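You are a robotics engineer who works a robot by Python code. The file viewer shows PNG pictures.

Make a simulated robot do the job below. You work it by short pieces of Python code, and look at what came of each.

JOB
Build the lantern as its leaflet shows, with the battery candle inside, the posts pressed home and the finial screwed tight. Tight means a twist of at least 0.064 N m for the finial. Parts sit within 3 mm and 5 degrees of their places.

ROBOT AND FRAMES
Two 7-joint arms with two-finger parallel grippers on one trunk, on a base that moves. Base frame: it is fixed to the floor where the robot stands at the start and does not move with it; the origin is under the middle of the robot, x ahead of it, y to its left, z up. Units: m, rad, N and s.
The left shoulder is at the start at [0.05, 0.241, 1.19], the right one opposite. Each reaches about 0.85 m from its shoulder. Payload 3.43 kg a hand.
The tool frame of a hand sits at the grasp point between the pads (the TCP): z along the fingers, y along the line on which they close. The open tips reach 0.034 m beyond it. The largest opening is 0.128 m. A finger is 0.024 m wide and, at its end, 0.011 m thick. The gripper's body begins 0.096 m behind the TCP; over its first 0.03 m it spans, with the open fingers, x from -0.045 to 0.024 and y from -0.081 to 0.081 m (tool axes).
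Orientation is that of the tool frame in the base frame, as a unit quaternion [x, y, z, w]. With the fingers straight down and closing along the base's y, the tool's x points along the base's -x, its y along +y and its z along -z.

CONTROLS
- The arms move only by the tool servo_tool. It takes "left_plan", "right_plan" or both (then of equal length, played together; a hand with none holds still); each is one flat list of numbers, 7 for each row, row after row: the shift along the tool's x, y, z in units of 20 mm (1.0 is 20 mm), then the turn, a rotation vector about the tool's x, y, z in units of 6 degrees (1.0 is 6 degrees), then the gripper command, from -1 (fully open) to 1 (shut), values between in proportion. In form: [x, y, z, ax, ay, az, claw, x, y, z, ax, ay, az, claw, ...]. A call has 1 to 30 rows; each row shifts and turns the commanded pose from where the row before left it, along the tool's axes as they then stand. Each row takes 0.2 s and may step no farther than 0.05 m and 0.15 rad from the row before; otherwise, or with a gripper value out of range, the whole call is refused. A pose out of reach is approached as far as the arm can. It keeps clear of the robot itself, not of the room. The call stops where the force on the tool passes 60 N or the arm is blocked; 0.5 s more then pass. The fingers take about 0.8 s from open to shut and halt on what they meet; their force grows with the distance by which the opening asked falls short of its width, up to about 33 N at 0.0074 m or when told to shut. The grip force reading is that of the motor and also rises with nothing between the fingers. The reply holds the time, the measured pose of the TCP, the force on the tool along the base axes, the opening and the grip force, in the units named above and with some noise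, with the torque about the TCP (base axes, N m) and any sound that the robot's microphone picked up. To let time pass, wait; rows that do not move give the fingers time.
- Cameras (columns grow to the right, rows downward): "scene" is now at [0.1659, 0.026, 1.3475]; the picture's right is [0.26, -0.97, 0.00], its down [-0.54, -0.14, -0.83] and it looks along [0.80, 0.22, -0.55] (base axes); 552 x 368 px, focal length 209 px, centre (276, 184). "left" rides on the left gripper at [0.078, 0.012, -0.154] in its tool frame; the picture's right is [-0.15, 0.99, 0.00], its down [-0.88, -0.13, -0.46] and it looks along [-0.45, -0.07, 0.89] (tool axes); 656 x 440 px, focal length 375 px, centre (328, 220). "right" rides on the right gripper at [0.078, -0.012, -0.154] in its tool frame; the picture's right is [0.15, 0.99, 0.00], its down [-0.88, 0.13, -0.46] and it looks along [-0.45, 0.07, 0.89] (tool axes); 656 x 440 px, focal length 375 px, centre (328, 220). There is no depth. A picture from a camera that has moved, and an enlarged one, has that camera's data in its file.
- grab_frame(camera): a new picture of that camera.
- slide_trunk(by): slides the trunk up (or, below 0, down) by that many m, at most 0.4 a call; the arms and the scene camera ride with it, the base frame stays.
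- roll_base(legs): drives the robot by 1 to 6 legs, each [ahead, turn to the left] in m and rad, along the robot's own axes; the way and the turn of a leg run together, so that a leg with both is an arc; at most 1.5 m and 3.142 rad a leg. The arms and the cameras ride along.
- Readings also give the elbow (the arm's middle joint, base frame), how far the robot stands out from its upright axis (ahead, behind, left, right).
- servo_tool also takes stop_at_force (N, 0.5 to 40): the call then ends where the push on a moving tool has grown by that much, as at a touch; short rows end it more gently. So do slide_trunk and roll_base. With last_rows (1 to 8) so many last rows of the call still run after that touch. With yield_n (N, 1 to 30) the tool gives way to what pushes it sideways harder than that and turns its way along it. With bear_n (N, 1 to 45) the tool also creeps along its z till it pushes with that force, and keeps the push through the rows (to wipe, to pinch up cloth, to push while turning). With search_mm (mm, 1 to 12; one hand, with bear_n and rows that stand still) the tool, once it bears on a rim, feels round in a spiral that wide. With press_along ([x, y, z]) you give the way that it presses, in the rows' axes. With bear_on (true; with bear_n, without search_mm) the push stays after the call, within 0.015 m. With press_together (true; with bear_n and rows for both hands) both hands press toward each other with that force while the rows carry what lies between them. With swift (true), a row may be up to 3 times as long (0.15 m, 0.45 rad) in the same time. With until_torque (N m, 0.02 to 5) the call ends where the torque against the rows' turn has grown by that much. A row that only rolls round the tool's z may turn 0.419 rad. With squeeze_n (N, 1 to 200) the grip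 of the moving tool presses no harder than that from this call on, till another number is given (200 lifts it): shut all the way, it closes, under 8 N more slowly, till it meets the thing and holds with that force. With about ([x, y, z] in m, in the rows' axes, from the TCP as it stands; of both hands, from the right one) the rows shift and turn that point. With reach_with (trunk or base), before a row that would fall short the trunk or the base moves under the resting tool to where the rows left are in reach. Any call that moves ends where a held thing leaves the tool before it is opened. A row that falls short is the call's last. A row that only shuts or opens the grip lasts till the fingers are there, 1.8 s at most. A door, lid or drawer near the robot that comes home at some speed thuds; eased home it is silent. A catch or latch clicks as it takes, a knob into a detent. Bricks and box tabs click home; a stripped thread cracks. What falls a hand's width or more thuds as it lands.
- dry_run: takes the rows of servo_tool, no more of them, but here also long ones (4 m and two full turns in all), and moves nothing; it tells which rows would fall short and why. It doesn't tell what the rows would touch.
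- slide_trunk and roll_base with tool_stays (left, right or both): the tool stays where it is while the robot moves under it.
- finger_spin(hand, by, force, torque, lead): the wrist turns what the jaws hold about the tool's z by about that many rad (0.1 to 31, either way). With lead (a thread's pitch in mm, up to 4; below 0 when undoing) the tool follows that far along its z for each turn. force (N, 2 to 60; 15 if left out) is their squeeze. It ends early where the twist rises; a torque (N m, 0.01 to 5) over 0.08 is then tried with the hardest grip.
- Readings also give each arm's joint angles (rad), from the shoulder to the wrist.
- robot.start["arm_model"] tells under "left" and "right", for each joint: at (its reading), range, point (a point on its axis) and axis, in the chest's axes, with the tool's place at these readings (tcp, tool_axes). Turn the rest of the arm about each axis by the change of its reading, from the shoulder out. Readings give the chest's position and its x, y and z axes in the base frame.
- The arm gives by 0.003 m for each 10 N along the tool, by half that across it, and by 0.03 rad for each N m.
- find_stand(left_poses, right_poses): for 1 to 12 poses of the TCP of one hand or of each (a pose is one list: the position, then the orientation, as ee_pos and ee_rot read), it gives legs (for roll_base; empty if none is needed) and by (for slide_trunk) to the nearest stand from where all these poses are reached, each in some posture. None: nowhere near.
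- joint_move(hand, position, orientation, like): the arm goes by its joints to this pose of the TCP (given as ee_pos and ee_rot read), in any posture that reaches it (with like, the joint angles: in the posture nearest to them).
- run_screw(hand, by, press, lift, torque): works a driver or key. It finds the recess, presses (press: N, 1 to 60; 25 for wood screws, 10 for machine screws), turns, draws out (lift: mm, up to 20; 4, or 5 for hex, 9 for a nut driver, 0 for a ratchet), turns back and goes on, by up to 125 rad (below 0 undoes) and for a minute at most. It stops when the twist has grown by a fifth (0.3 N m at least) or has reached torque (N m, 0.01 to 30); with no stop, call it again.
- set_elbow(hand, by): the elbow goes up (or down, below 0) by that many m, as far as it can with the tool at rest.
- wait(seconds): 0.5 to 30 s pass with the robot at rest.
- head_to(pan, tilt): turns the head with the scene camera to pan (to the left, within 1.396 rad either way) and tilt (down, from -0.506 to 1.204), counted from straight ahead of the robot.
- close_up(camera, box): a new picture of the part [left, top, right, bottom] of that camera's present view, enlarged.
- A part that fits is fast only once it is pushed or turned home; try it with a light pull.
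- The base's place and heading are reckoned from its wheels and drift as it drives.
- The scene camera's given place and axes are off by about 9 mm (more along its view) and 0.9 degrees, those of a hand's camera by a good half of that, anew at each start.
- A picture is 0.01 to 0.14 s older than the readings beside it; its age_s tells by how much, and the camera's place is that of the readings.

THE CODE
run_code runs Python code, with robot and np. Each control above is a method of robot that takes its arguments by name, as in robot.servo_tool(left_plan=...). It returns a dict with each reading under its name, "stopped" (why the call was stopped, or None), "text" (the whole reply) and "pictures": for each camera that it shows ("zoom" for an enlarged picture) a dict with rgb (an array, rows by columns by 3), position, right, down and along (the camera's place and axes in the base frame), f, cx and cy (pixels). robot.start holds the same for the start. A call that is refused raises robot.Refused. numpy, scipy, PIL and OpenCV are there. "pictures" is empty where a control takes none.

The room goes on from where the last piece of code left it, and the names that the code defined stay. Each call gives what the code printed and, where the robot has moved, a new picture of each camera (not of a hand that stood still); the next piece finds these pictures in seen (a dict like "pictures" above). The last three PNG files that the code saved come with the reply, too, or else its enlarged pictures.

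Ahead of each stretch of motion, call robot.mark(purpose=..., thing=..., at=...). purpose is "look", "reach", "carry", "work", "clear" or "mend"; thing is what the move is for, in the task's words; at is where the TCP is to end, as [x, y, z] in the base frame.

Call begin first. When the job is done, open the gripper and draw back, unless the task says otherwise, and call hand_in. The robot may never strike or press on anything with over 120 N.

Request:
begin()

```text
The code runs in /workdir/runs/start0.
clock: 0.0
left_ee_pos: [0.3723, 0.2349, 1.2076]
left_ee_rot: [0.0, 1.0, 0.0, 0.0]
left_wrist_force: [0.0, 0.4, -0.2]
left_moment: [-0.03, 0.02, 0.01]
left_gripper_width: 0.1278
left_grasp_force: 0.1
left_joint angles: [-0.438, 2.384, 0.948, 1.798, 2.349, -1.676, 0.824]
left_elbow: [0.1605, 0.4411, 1.3987]
right_ee_pos: [0.2973, -0.1777, 0.682]
right_ee_rot: [0.001, 1.0, 0.001, 0.0]
right_wrist_force: [0.3, 0.2, -0.1]
right_moment: [-0.01, 0.0, 0.02]
right_gripper_width: 0.128
right_grasp_force: 0.0
right_joint angles: [-0.188, 0.101, -0.281, 1.965, 0.044, -1.756, 0.304]
right_elbow: [0.0098, -0.2649, 0.8813]
trunk travel left (down, up): [-0.361, 0.04]
robot x, y, heading: [-0.0017, -0.0001, -0.003]
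stands out: [0.421, 0.28, 0.516, 0.321]
chest position: [-0.0002, -0.0005, 1.1905]
chest axes: [[1.0, 0.0, 0.0], [0.0, 1.0, 0.0], [0.0, 0.0, 1.0]]
head pan, tilt: [0.264, 0.588]
at 0 s; pictures: scene, right, left
```

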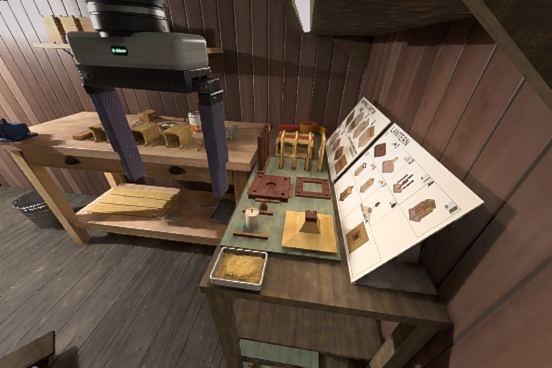

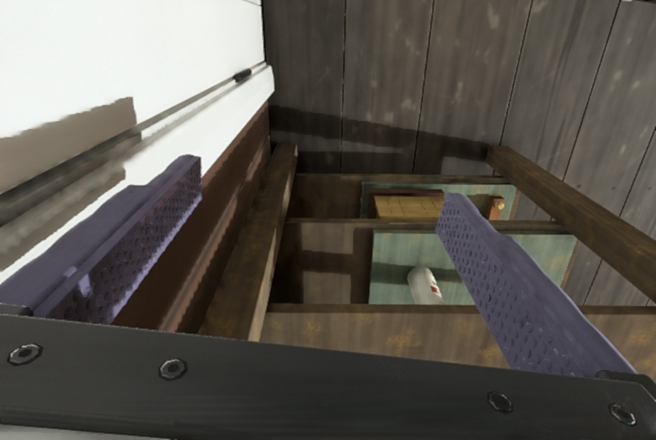

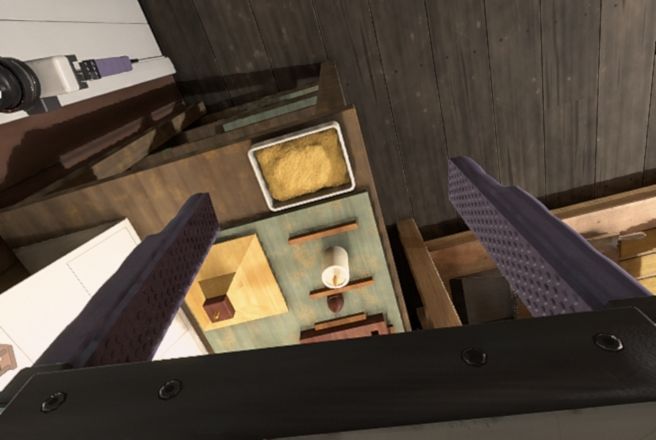

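```python
from PIL import Image
import os
print(robot.start.keys())
for k,v in robot.start['pictures'].items():
    print(k,{a:(np.round(b,4).tolist() if a!='rgb' else b.shape) for a,b in v.items()})
r=robot.close_up(camera='scene',box=[320,90,490,290])
print(r['text']); z=r['pictures']['zoom']; print(z['rgb'].shape)
Image.fromarray(z['rgb']).save('a.png')
r=robot.close_up(camera='scene',box=[205,110,355,295])
z=r['pictures']['zoom']; Image.fromarray(z['rgb']).save('b.png')
print(robot.start['arm_model'])
```

```text
dict_keys(['stopped', 'text', 'clock', 'left_ee_pos', 'left_ee_rot', 'left_wrist_force', 'left_moment', 'left_gripper_width', 'left_grasp_force', 'left_joint angles', 'left_elbow', 'right_ee_pos', 'right_ee_rot', 'right_wrist_force', 'right_moment', 'right_gripper_width', 'right_grasp_force', 'right_joint angles', 'right_elbow', 'trunk travel left (down, up)', 'robot x, y, heading', 'stands out', 'chest position', 'chest axes', 'head pan, tilt', 'pictures', 'arm_model'])
scene {'position': [0.1659, 0.026, 1.3475], 'right': [0.2608, -0.9654, 0.0], 'down': [-0.535, -0.1445, -0.8324], 'along': [0.8036, 0.2171, -0.5542], 'f': 208.7, 'cx': 276.0, 'cy': 184.0, 'age_s': 0.03, 'rgb': (368, 552, 3)}
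right {'position': [0.2183, -0.188, 0.8368], 'right': [-0.1469, 0.9891, -0.0015], 'down': [0.8798, 0.1314, 0.4569], 'along': [0.4522, 0.0658, -0.8895], 'f': 375.2, 'cx': 328.0, 'cy': 220.0, 'age_s': 0.053, 'rgb': (440, 656, 3)}
left {'position': [0.2949, 0.2463, 1.3625], 'right': [0.1448, 0.9894, 0.0004], 'down': [0.8802, -0.1291, 0.4567], 'along': [0.452, -0.0658, -0.8896], 'f': 375.2, 'cx': 328.0, 'cy': 220.0, 'age_s': 0.045, 'rgb': (440, 656, 3)}
1.84 times; it has an f, cx and cy of its own
(368, 552, 3)
{'left': {'at': [-0.4379, 2.38395, 0.94841, 1.79699, 2.35009, -1.67464, 0.82449], 'range': [[-1.15192, 2.96706], [-0.40143, 2.56563], [-2.56563, 2.56563], [0.03491, 2.51327], [-2.86234, 2.86234], [-2.00713, 2.00713], [-3.00197, 3.00197]], 'point': [[0.05, 0.1767, 0.0], [0.05, 0.2411, 0.0], [0.0787, 0.3051, 0.0612], [0.1608, 0.4424, 0.2091], [0.2351, 0.3831, 0.2331], [0.3731, 0.2343, 0.2544], [0.3731, 0.2343, 0.1994]], 'axis': [[0.0, -1.0, 0.0], [0.9056, 0.0, -0.4241], [-0.3081, -0.6872, -0.6579], [0.5659, 0.4235, -0.7074], [-0.6762, 0.7293, -0.1044], [-0.7333, -0.6799, -0.0003], [-0.0007, 0.0003, 1.0]], 'slides': [False, False, False, False, False, False, False], 'tcp': [0.3732, 0.2343, 0.0184], 'tool_axes': [[-1.0, -0.0013, -0.0007], [-0.0013, 1.0, -0.0003], [0.0007, -0.0003, -1.0]]}, 'right': {'at': [-0.18832, 0.10053, -0.2817, 1.96437, 0.04346, -1.75528, 0.30351], 'range': [[-1.15192, 2.96706], [-0.40143, 2.56563], [-2.56563, 2.56563], [0.03491, 2.51327], [-2.86234, 2.86234], [-2.00713, 2.00713], [-3.00197, 3.00197]], 'point': [[0.05, -0.1768, 0.0], [0.05, -0.2412, 0.0], [0.0327, -0.2505, -0.0909], [0.011, -0.2667, -0.3071], [0.1048, -0.2383, -0.3092], [0.2962, -0.1783, -0.2717], [0.2962, -0.1783, -0.3267]], 'axis': [[0.0, -1.0, 0.0], [-0.9823, 0.0, 0.1872], [-0.1863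, -0.1004, -0.9774], [0.2911, -0.9557, 0.0427], [0.9381, 0.2939, 0.1835], [0.299, -0.9543, 0.0], [0.0001, 0.0, -1.0]], 'slides': [False, False, False, False, False, False, False], 'tcp': [0.2962, -0.1783, -0.5077], 'tool_axes': [[-1.0, -0.0001, -0.0001], [-0.0001, 1.0, 0.0], [0.0001, 0.0, -1.0]]}}
at 0 s; pictures: a.png, b.png
```

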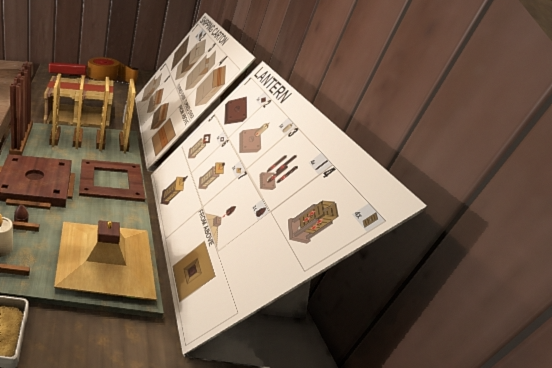

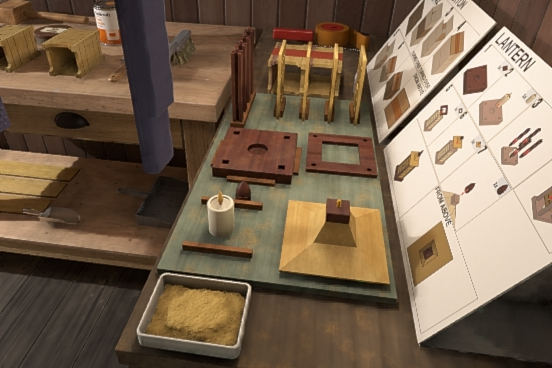

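```python
import cv2
def mosaic(cam,box,z=6):
    W,H=(552,368) if cam=='scene' else (656,440)
    tw,th=W/z,H/z
    l,t,r_,b=box
    out=np.zeros((int((b-t)*z),int((r_-l)*z),3),np.uint8)
    base=robot.grab_frame(camera=cam)['pictures'][cam]
    y=t
    while y<b:
        x=l
        while x<r_:
            x0=min(x,W-tw); y0=min(y,H-th)
            p=robot.close_up(camera=cam,box=[x0,y0,x0+tw,y0+th])['pictures']['zoom']
            s=base['f']*z/p['f']
            M=np.array([[s,0,(base['cx']-l)*z-s*p['cx']+ (s-1)*0.5],[0,s,(base['cy']-t)*z-s*p['cy']+(s-1)*0.5]])
            w=cv2.warpAffine(p['rgb'],M,(out.shape[1],out.shape[0]),flags=cv2.INTER_LINEAR)
            m=cv2.warpAffine(np.full(p['rgb'].shape[:2],255,np.uint8),M,(out.shape[1],out.shape[0]),flags=cv2.INTER_LINEAR)==255
            out[m]=w[m]
            x+=tw-3
        y+=th-3
    d={k:base[k] for k in ['position','right','down','along']}
    d.update(rgb=out,f=base['f']*z,cx=(base['cx']-l)*z,cy=(base['cy']-t)*z)
    return d
p=robot.close_up(camera='scene',box=[320,90,412,151.33])['pictures']['zoom']
print({a:(np.round(b,4).tolist() if a!='rgb' else b.shape) for a,b in p.items()})
L=mosaic('scene',[325,115,490,290])
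Image.fromarray(L['rgb']).save('a.png')
S0=mosaic('scene',[205,115,350,295])
Image.fromarray(S0['rgb']).save('b.png')
```

```text
{'position': [0.1659, 0.026, 1.3475], 'right': [0.2608, -0.9654, 0.0], 'down': [-0.535, -0.1445, -0.8324], 'along': [0.8036, 0.2171, -0.5542], 'f': 1252.2, 'cx': -264.0, 'cy': 564.1, 'age_s': 0.03, 'rgb': (368, 552, 3)}
at 0 s; pictures: a.png, b.png
```

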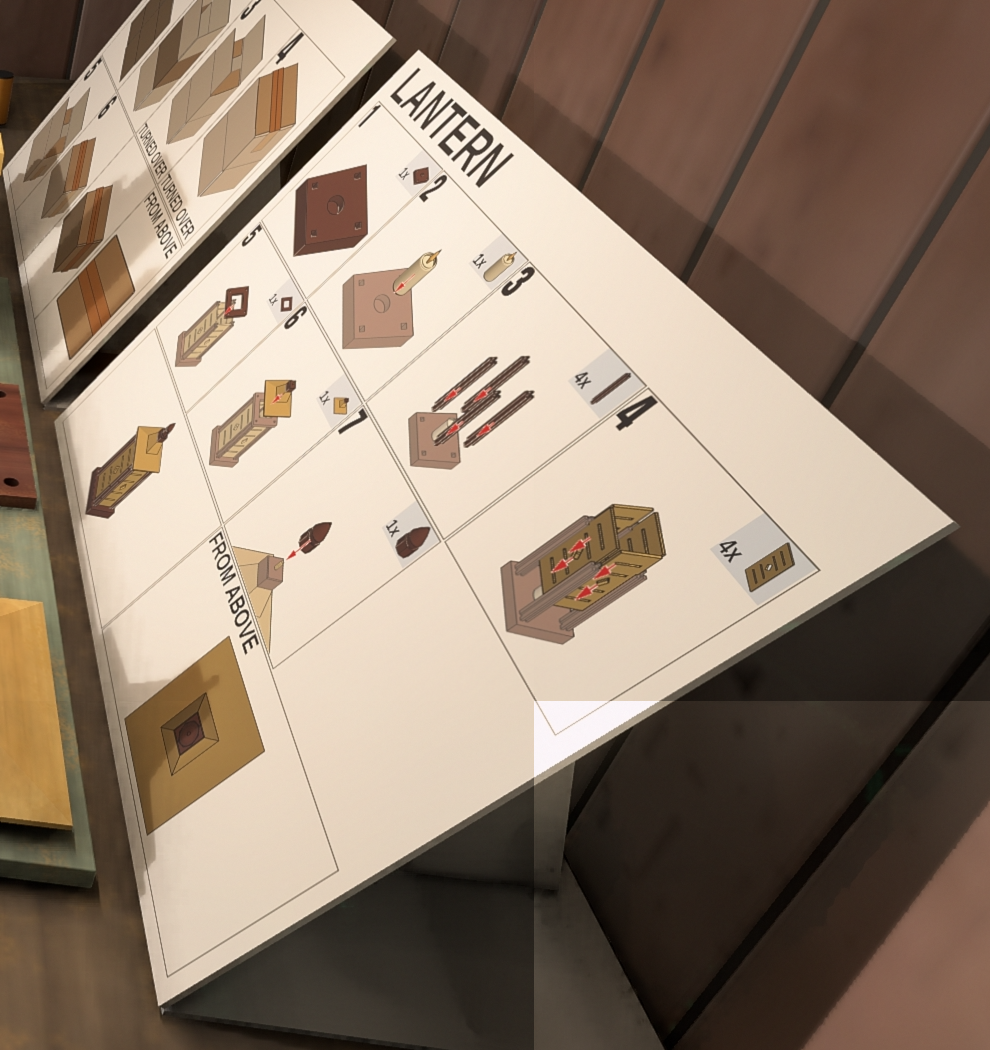

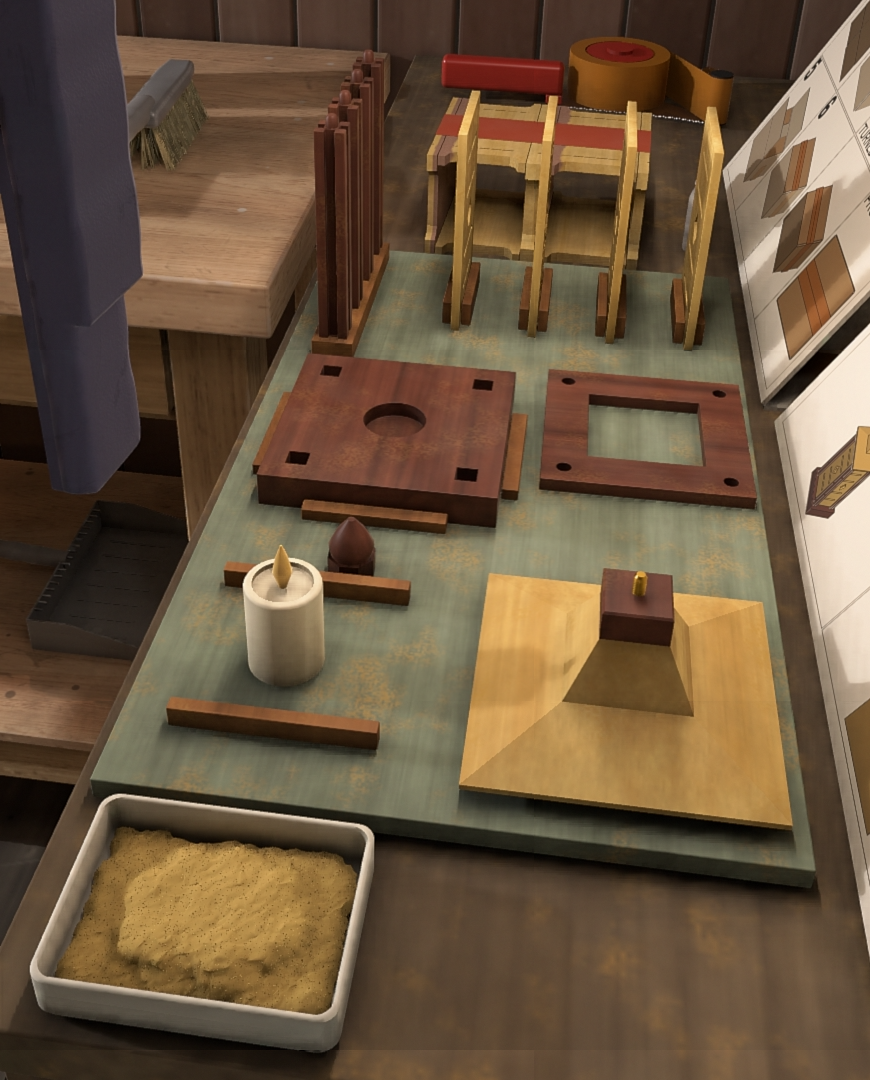

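```python
src=np.float32([[417,50],[955,522],[160,1008],[55,420]])
Wd,Hd=1800,1400
H=cv2.getPerspectiveTransform(src,np.float32([[0,0],[Wd,0],[Wd,Hd],[0,Hd]]))
o=cv2.warpPerspective(L['rgb'],H,(Wd,Hd),flags=cv2.INTER_CUBIC)
Image.fromarray(o).save('a.png')
L0=mosaic('left',[170,110,420,365],z=4)
Image.fromarray(L0['rgb']).save('b.png')
```

```text
at 0 s; pictures: a.png, b.png
```

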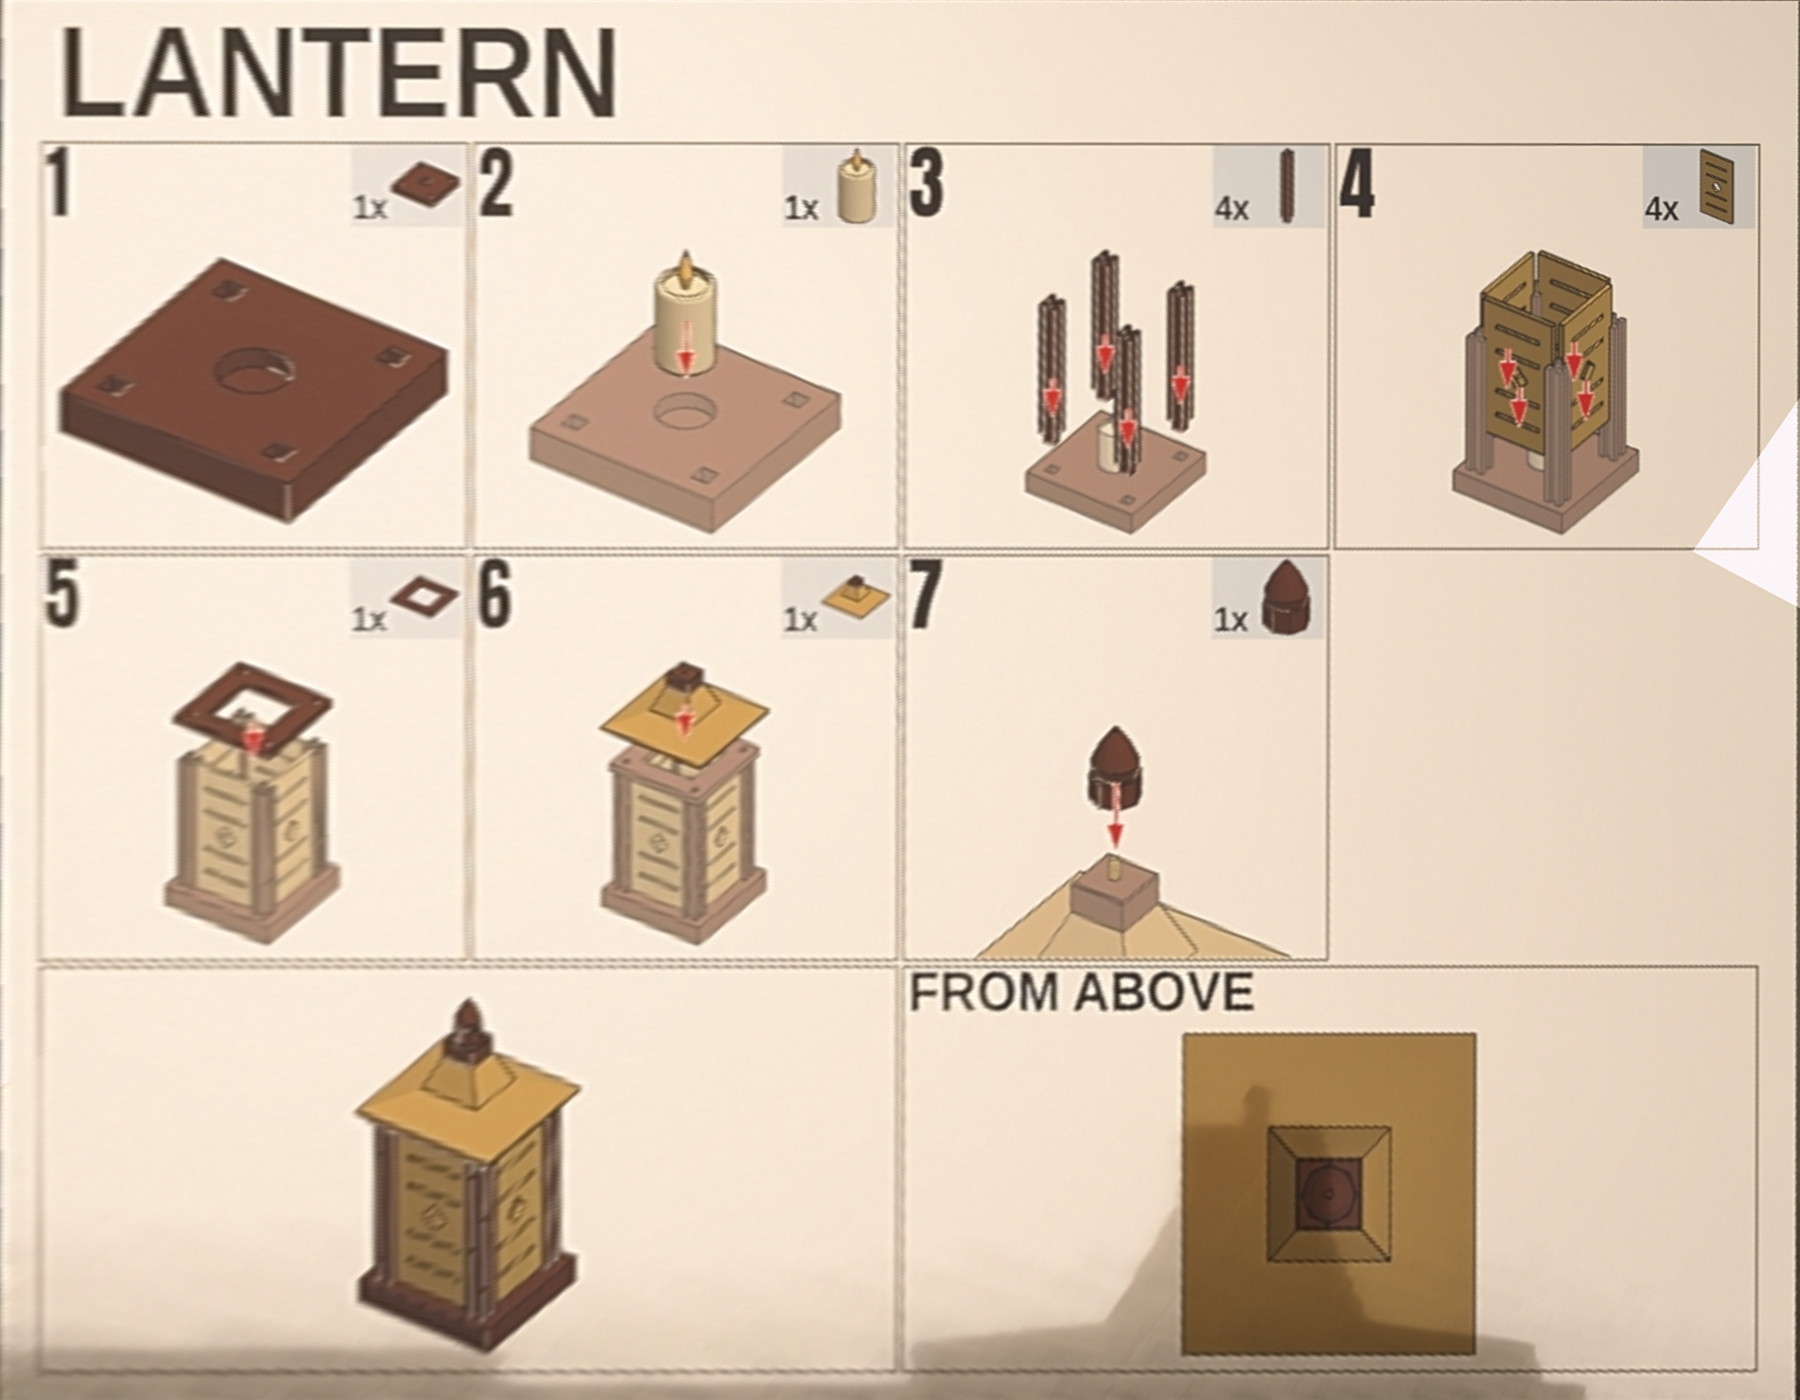

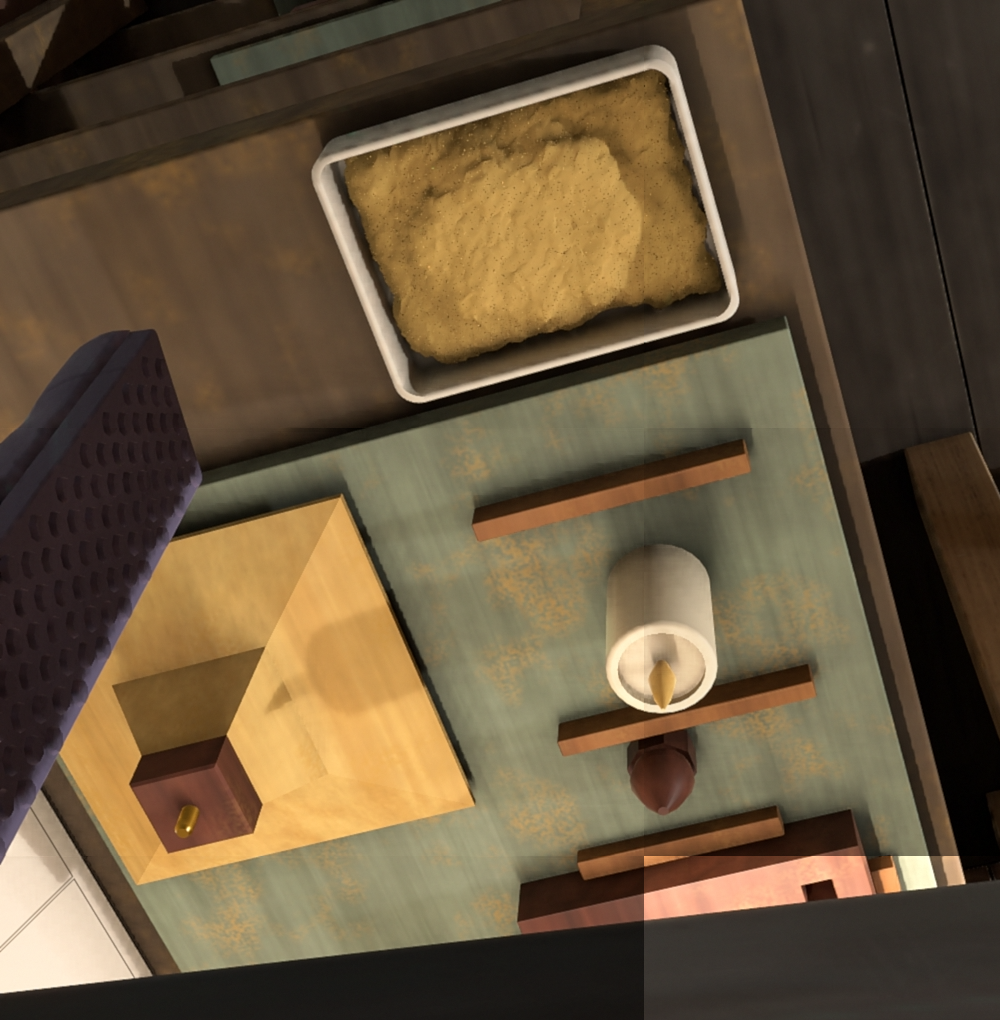

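```python
from scipy.spatial.transform import Rotation as Rot
np.set_printoptions(precision=4,suppress=True,linewidth=160)
A=np.array
def ray(p,uv):
    d=A(p['along'])+A(p['right'])*(uv[0]-p['cx'])/p['f']+A(p['down'])*(uv[1]-p['cy'])/p['f']
    return A(p['position']),d/np.linalg.norm(d)
def tri(*obs):
    M=np.zeros((3,3));b=np.zeros(3);rs=[ray(p,uv) for p,uv in obs]
    for o,d in rs:
        P=np.eye(3)-np.outer(d,d);M+=P;b+=P@o
    x=np.linalg.solve(M,b)
    return x,[round(float(np.linalg.norm(np.cross(x-o,d))),4) for o,d in rs]
def onz(p,uv,z):
    o,d=ray(p,uv);return o+d*(z-o[2])/d[2]
def proj(p,X):
    v=A(X)-A(p['position']);z=v@A(p['along'])
    return np.stack([p['cx']+p['f']*(v@A(p['right']))/z,p['cy']+p['f']*(v@A(p['down']))/z],-1)
C={'board':((91,780),(786,317)),'roofNL':((459,787),(342,496)),'roofFL':((489,573),(475,805)),'roofFR':((763,601),(138,884)),'stud':((640,574),(182,830)),'flame':((281,545),(664,708)),'finial':((351,517),(663,809)),'holeNL':((286,463),(832,879)),'baseNL':((258,477),(857,843)),'baseNR':((497,499),(518,920))}
for k,(a,b) in C.items(): print(k,*tri((S0,a),(L0,b)))
Image.fromarray(cv2.resize(S0['rgb'][30:380,290:760],None,fx=3,fy=3,interpolation=cv2.INTER_CUBIC)).save('a.png')
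full=mosaic('scene',[0,0,552,368],z=3)
Image.fromarray(full['rgb']).save('b.png')
```

```text
board [0.492  0.2698 0.8982] [0.0007, 0.0007]
roofNL [0.5356 0.1084 0.8966] [0.0032, 0.0032]
roofFL [0.6809 0.1278 0.897 ] [0.0027, 0.0027]
roofFR [ 0.705  -0.0189  0.8915] [0.0039, 0.0039]
stud [0.6196 0.0446 0.9662] [0.0025, 0.0025]
flame [0.5956 0.2133 0.9644] [0.0008, 0.0008]
finial [0.6701 0.2036 0.9268] [0.001, 0.001]
holeNL [0.7289 0.2637 0.9105] [0.0013, 0.0013]
baseNL [0.7124 0.2751 0.9098] [0.0013, 0.0013]
baseNR [0.7353 0.1358 0.9058] [0.0026, 0.0026]
at 0 s; pictures: a.png, b.png
```

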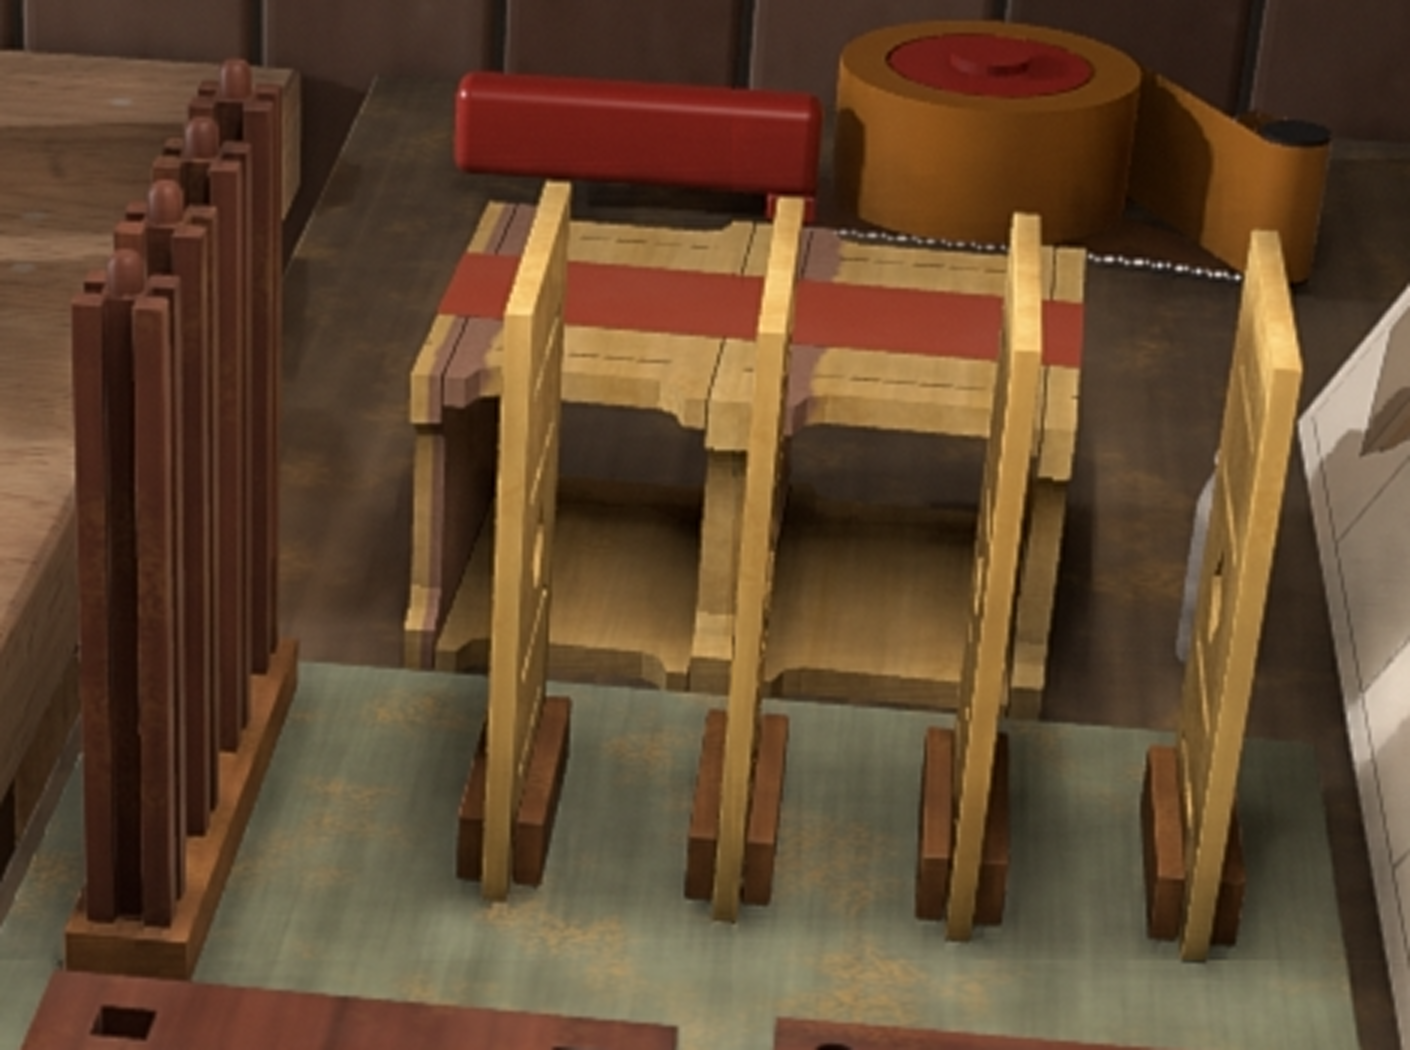

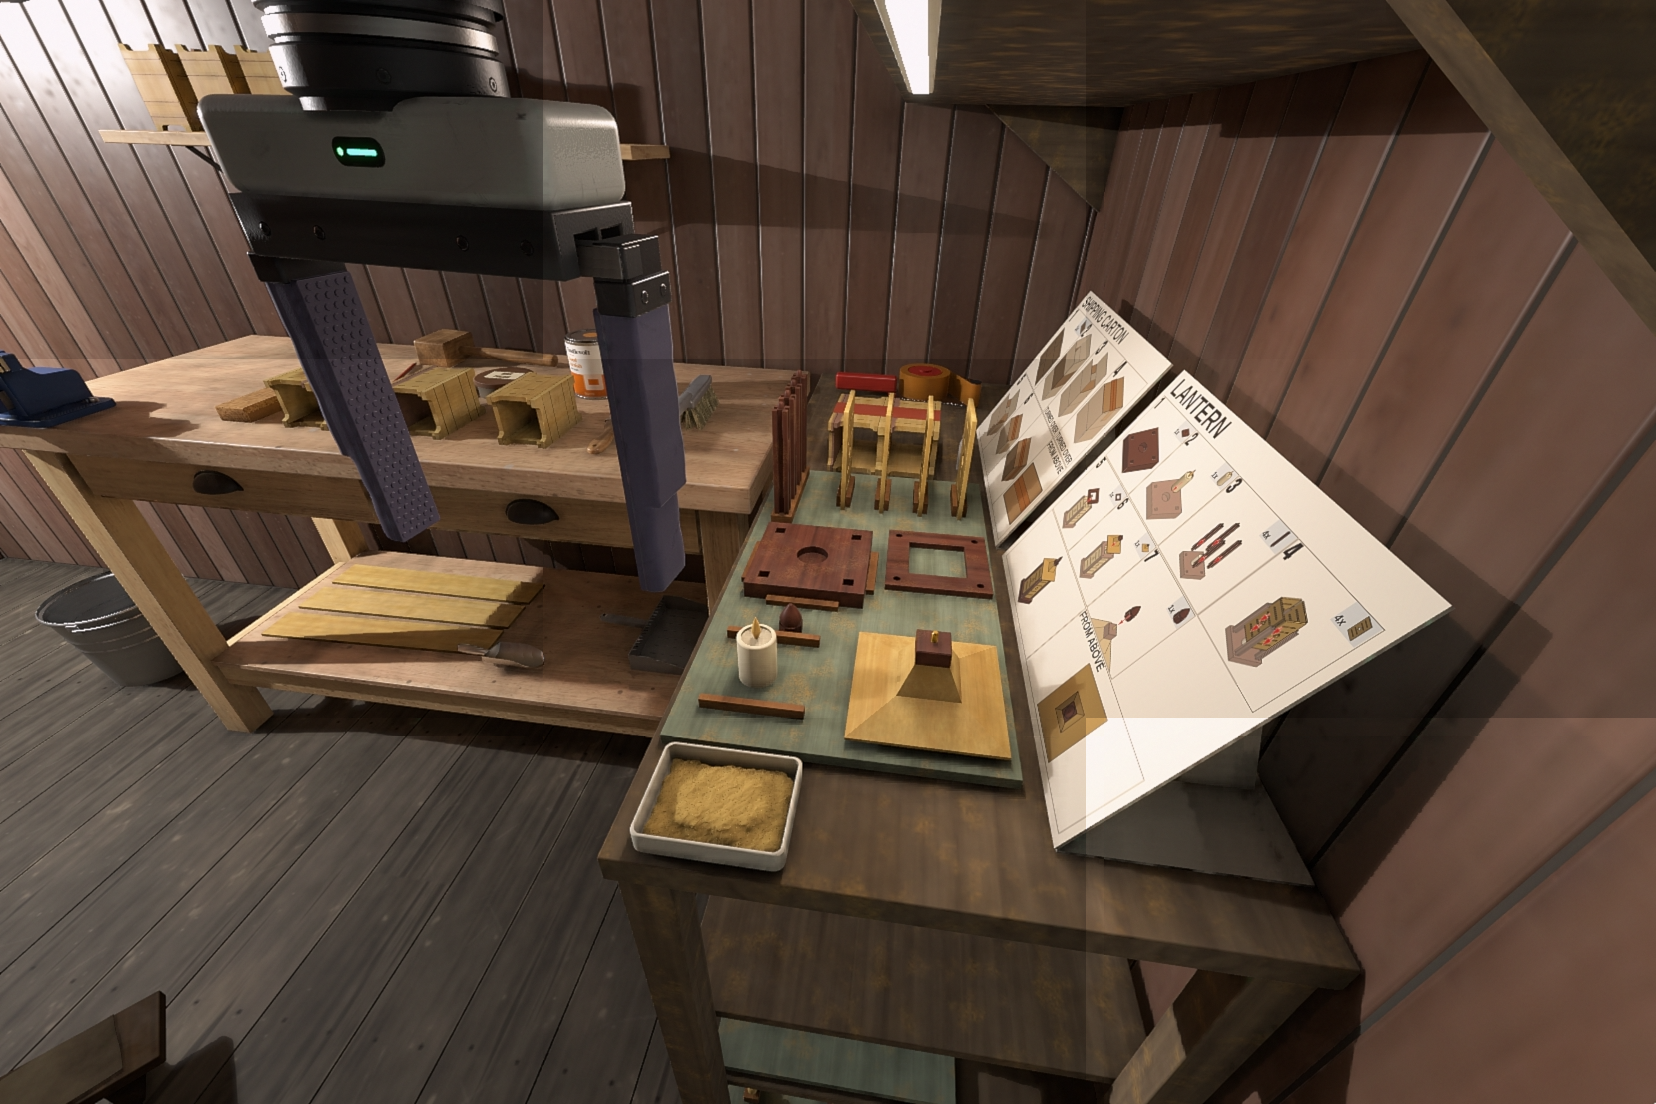

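```python
zb=0.887
for k,uv,z in [('table NL',(598,857),0.875),('table NR',(1362,971),0.875),('table FL',(822,373),0.875),('bench near R',(752,498),0.9),('bench near L',(0,428),0.9),('bench far R',(810,373),0.9),('bench leg L',(250,733),0),('bucket',(140,685),0),('stool',(165,992),0.45),('stool',(165,992),0.8),('leaflet BR',(1055,850),0.875),('leaflet BL',(1003,553),0.875),('wall floor',(0,558),0)]:
    print(k,onz(full,uv,z))
for k,uv,z in [('board NL',(91,780),zb),('board NR',(816,872),zb),('board FL',(335,248),zb),('board FR',(727,277),zb),('base NL',(258,477),.908),('base NR',(497,499),.908),('base FL',(310,353),.908),('base FR',(516,372),.908),('post1 bot',(333,337),.905),('post4 bot',(372,254),.905),('pan1',(455,330),zb),('pan2',(532,337),zb),('pan3',(609,343),zb),('pan4',(688,350),zb),('frame NL',(541,478),.895),('frame NR',(755,497),.895),('frame FR',(740,384),.895)]:
    print(k,onz(S0,uv,z))
def vert(p,uv,xy):
    o,d=ray(p,uv); t=((A(xy)-o[:2])@d[:2])/(d[:2]@d[:2]); return o+t*d
print(vert(S0,(331,131),onz(S0,(333,337),.905)[:2]))
print(vert(S0,(463,135),onz(S0,(455,330),zb)[:2]))
for uv in [(905,97),(852,0),(1120,105),(1440,50),(1390,0),(922,92),(1452,607),(1184,371)]:
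    print(uv,ray(full,uv)[1])
R0=mosaic('right',[0,0,656,440],z=2);Image.fromarray(R0['rgb']).save('a.png')
Lf=mosaic('left',[0,0,656,440],z=2);Image.fromarray(Lf['rgb']).save('b.png')
```

```text
table NL [0.3861 0.2728 0.875 ]
table NR [ 0.4499 -0.2729  0.875 ]
table FL [1.5915 0.4259 0.875 ]
bench near R [0.9248 0.3477 0.9   ]
bench near L [0.8149 1.7758 0.9   ]
bench far R [1.509 0.431 0.9  ]
bench leg L [0.8579 1.8342 0.    ]
bucket [0.9094 2.3251 0.    ]
stool [0.2852 0.9225 0.45  ]
stool [0.2387 0.5729 0.8   ]
leaflet BR [ 0.4858 -0.0743  0.875 ]
leaflet BL [ 0.9107 -0.0191  0.875 ]
wall floor [1.2531 3.6033 0.    ]
board NL [0.4993 0.2761 0.887 ]
board NR [ 0.5355 -0.0472  0.887 ]
board FL [1.0536 0.3439 0.887 ]
board FR [1.0855 0.0268 0.887 ]
base NL [0.7128 0.2762 0.908 ]
base NR [0.7287 0.1358 0.908 ]
base FL [0.8551 0.2943 0.908 ]
base FR [0.8676 0.1534 0.908 ]
post1 bot [0.8847 0.2879 0.905 ]
post4 bot [1.0163 0.2999 0.905 ]
pan1 [0.9472 0.2149 0.887 ]
pan2 [0.9519 0.1581 0.887 ]
pan3 [0.958  0.1025 0.887 ]
pan4 [0.9629 0.0462 0.887 ]
frame NL [0.7727 0.1178 0.895 ]
frame NR [ 0.7872 -0.0083  0.895 ]
frame FR [0.9128 0.0078 0.895 ]
[0.8864 0.2832 1.056 ]
[0.948  0.2116 1.0376]
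(905, 97) [0.9857 0.1637 0.0408]
(852, 0) [0.9637 0.2306 0.1347]
(1120, 105) [ 0.9946 -0.0989  0.0305]
(1440, 50) [ 0.9228 -0.3789  0.0702]
(1390, 0) [ 0.9391 -0.3248  0.1118]
(922, 92) [0.9887 0.1427 0.0459]
(1452, 607) [ 0.7186 -0.5357 -0.4435]
(1184, 371) [ 0.9329 -0.2445 -0.2644]
at 0 s; pictures: a.png, b.png
```

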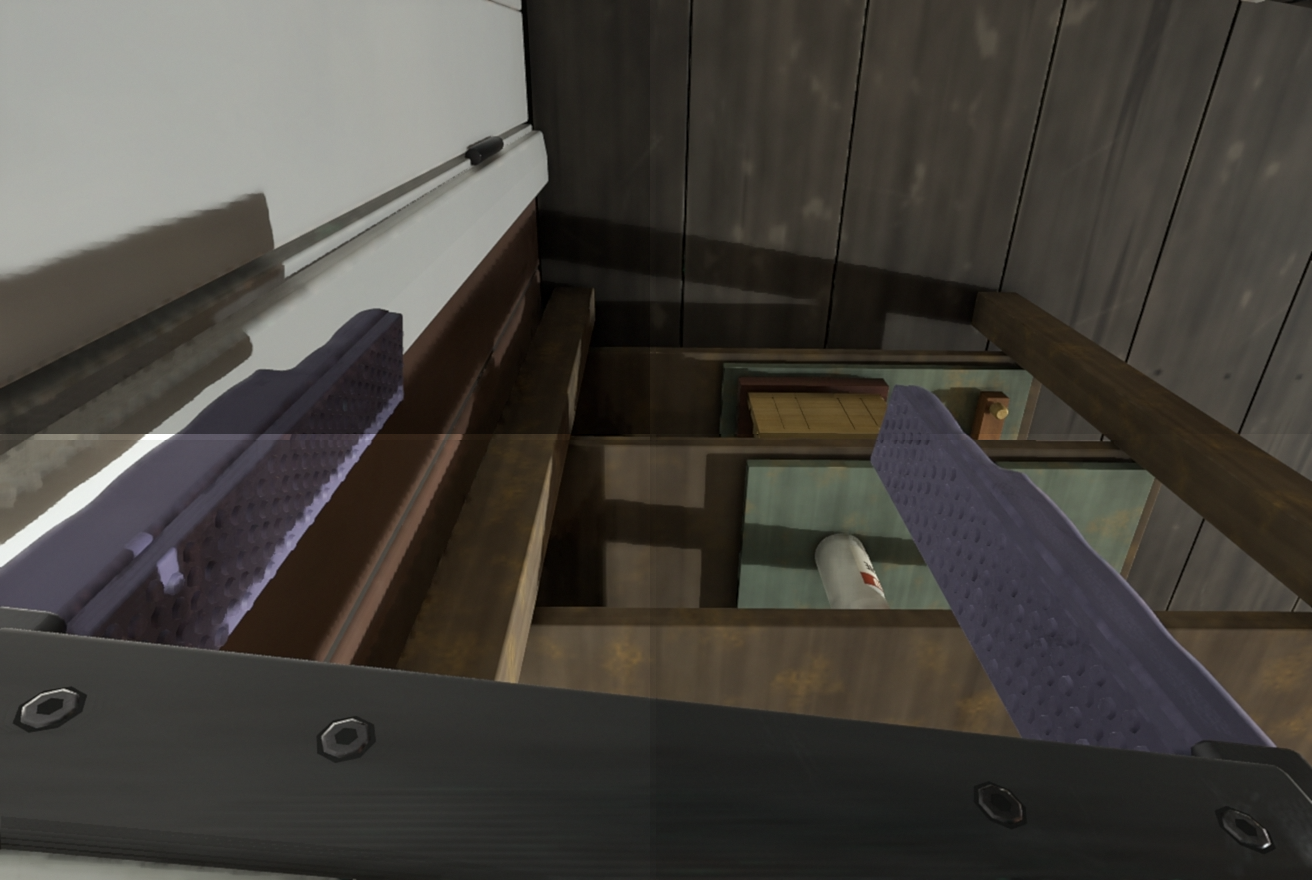

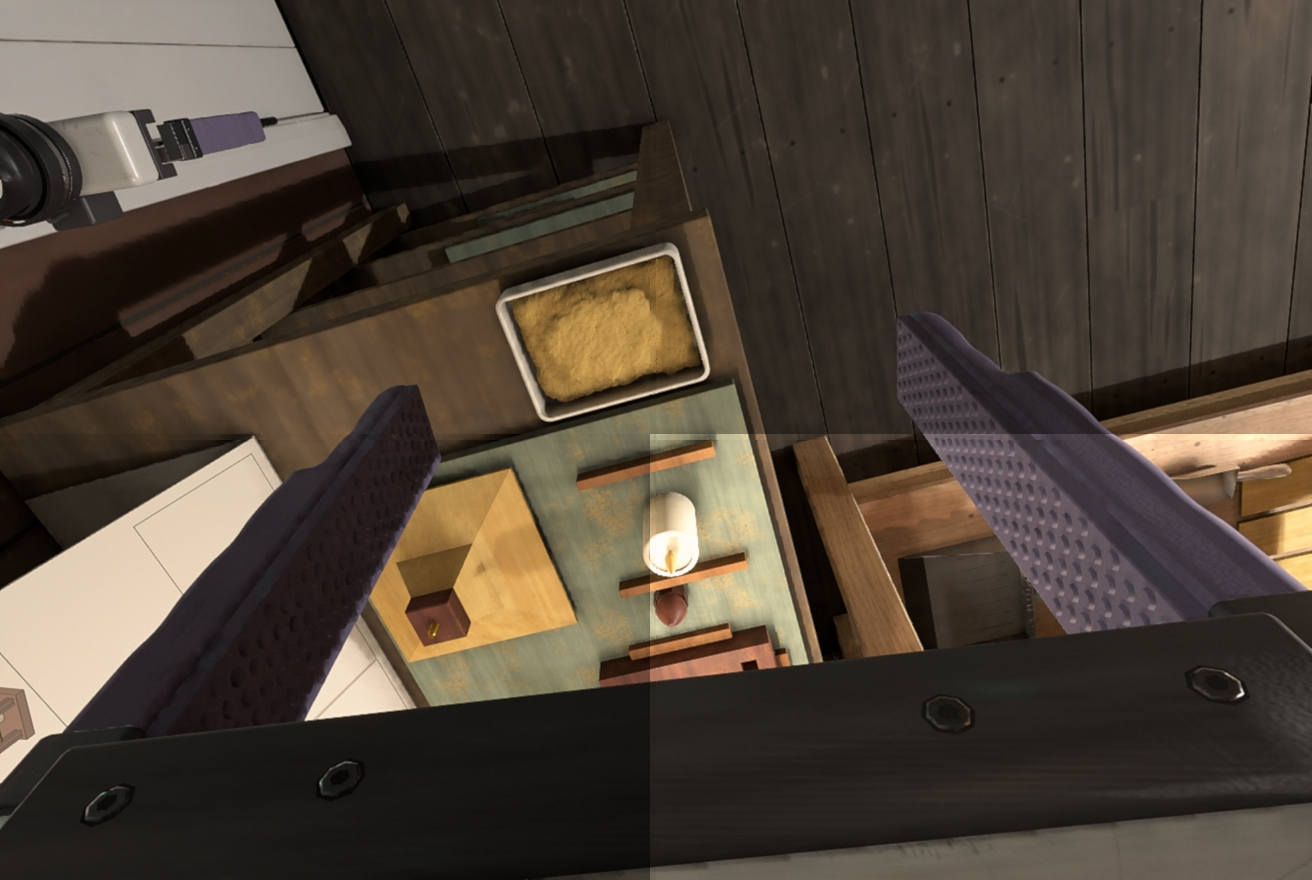

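```python
robot.mark(purpose='look',thing='floor in front of the table',at=robot.start['left_ee_pos'])
r=robot.head_to(pan=1.39,tilt=0.85)
print(r['text'])
F1=mosaic('scene',[0,0,552,368],z=3)
Image.fromarray(F1['rgb']).save('a.png')
print(F1['position'])
```

```text
clock: 1.8
left_ee_pos: [0.3723, 0.2349, 1.2076]
left_ee_rot: [0.0, 1.0, 0.0, 0.0]
left_wrist_force: [-0.4, -0.6, -0.3]
left_moment: [0.0, -0.03, 0.0]
left_gripper_width: 0.1278
left_grasp_force: 0.1
left_joint angles: [-0.438, 2.384, 0.948, 1.798, 2.349, -1.676, 0.824]
left_elbow: [0.1605, 0.4411, 1.3987]
right_ee_pos: [0.2973, -0.1777, 0.682]
right_ee_rot: [0.001, 1.0, 0.001, 0.0]
right_wrist_force: [0.2, -0.1, -1.1]
right_moment: [0.0, 0.02, 0.02]
right_gripper_width: 0.128
right_grasp_force: 0.0
right_joint angles: [-0.188, 0.101, -0.281, 1.965, 0.044, -1.756, 0.304]
right_elbow: [0.0098, -0.2649, 0.8813]
trunk travel left (down, up): [-0.361, 0.04]
robot x, y, heading: [-0.0017, -0.0001, -0.003]
stands out: [0.421, 0.28, 0.516, 0.321]
chest position: [-0.0002, -0.0005, 1.1905]
chest axes: [[1.0, 0.0, 0.0], [0.0, 1.0, 0.0], [0.0, 0.0, 1.0]]
head pan, tilt: [1.389, 0.848]
[0.0856 0.0853 1.323 ]
at 2 s; pictures: scene, a.png
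```

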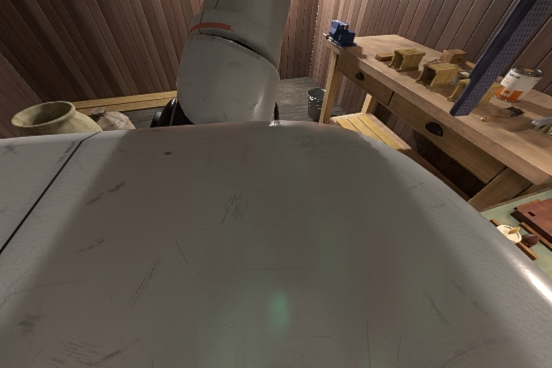

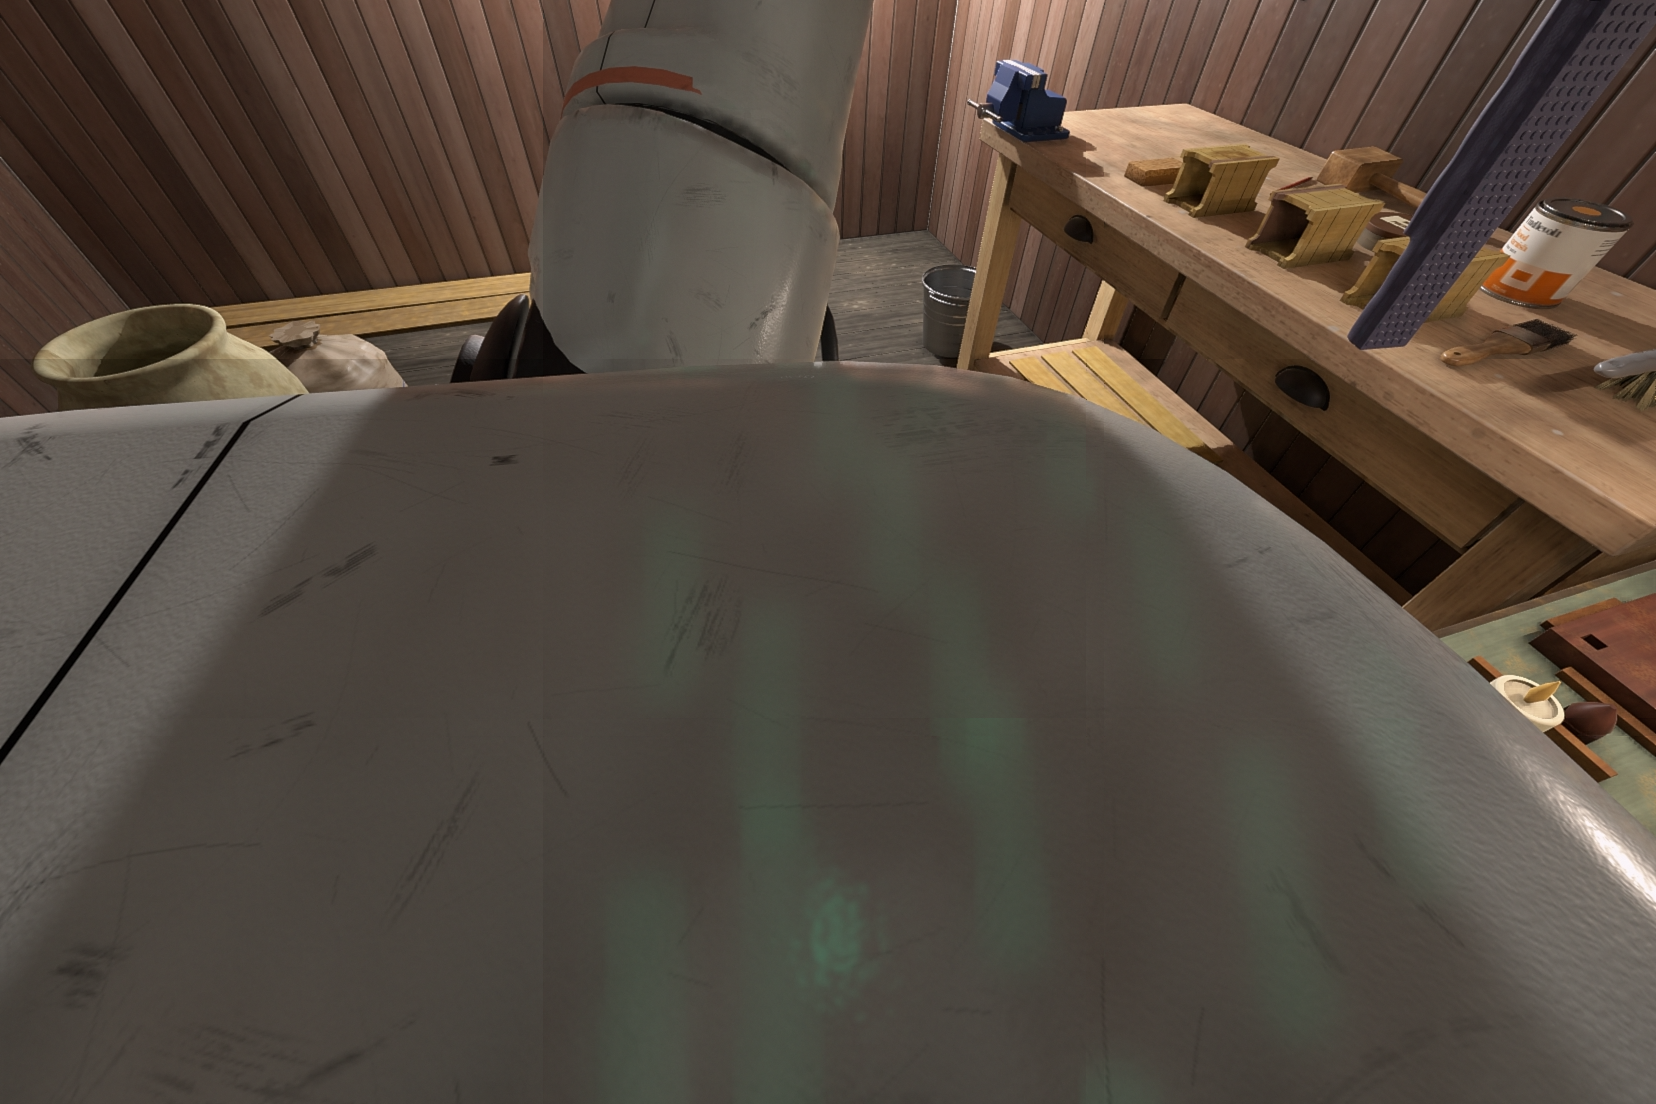

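```python
r=robot.head_to(pan=0.65,tilt=0.72)
F2=mosaic('scene',[0,0,552,368],z=3)
Image.fromarray(F2['rgb']).save('a.png')
print(F2['position'])
```

```text
[0.1445 0.0569 1.3346]
at 3 s; pictures: scene, a.png
```

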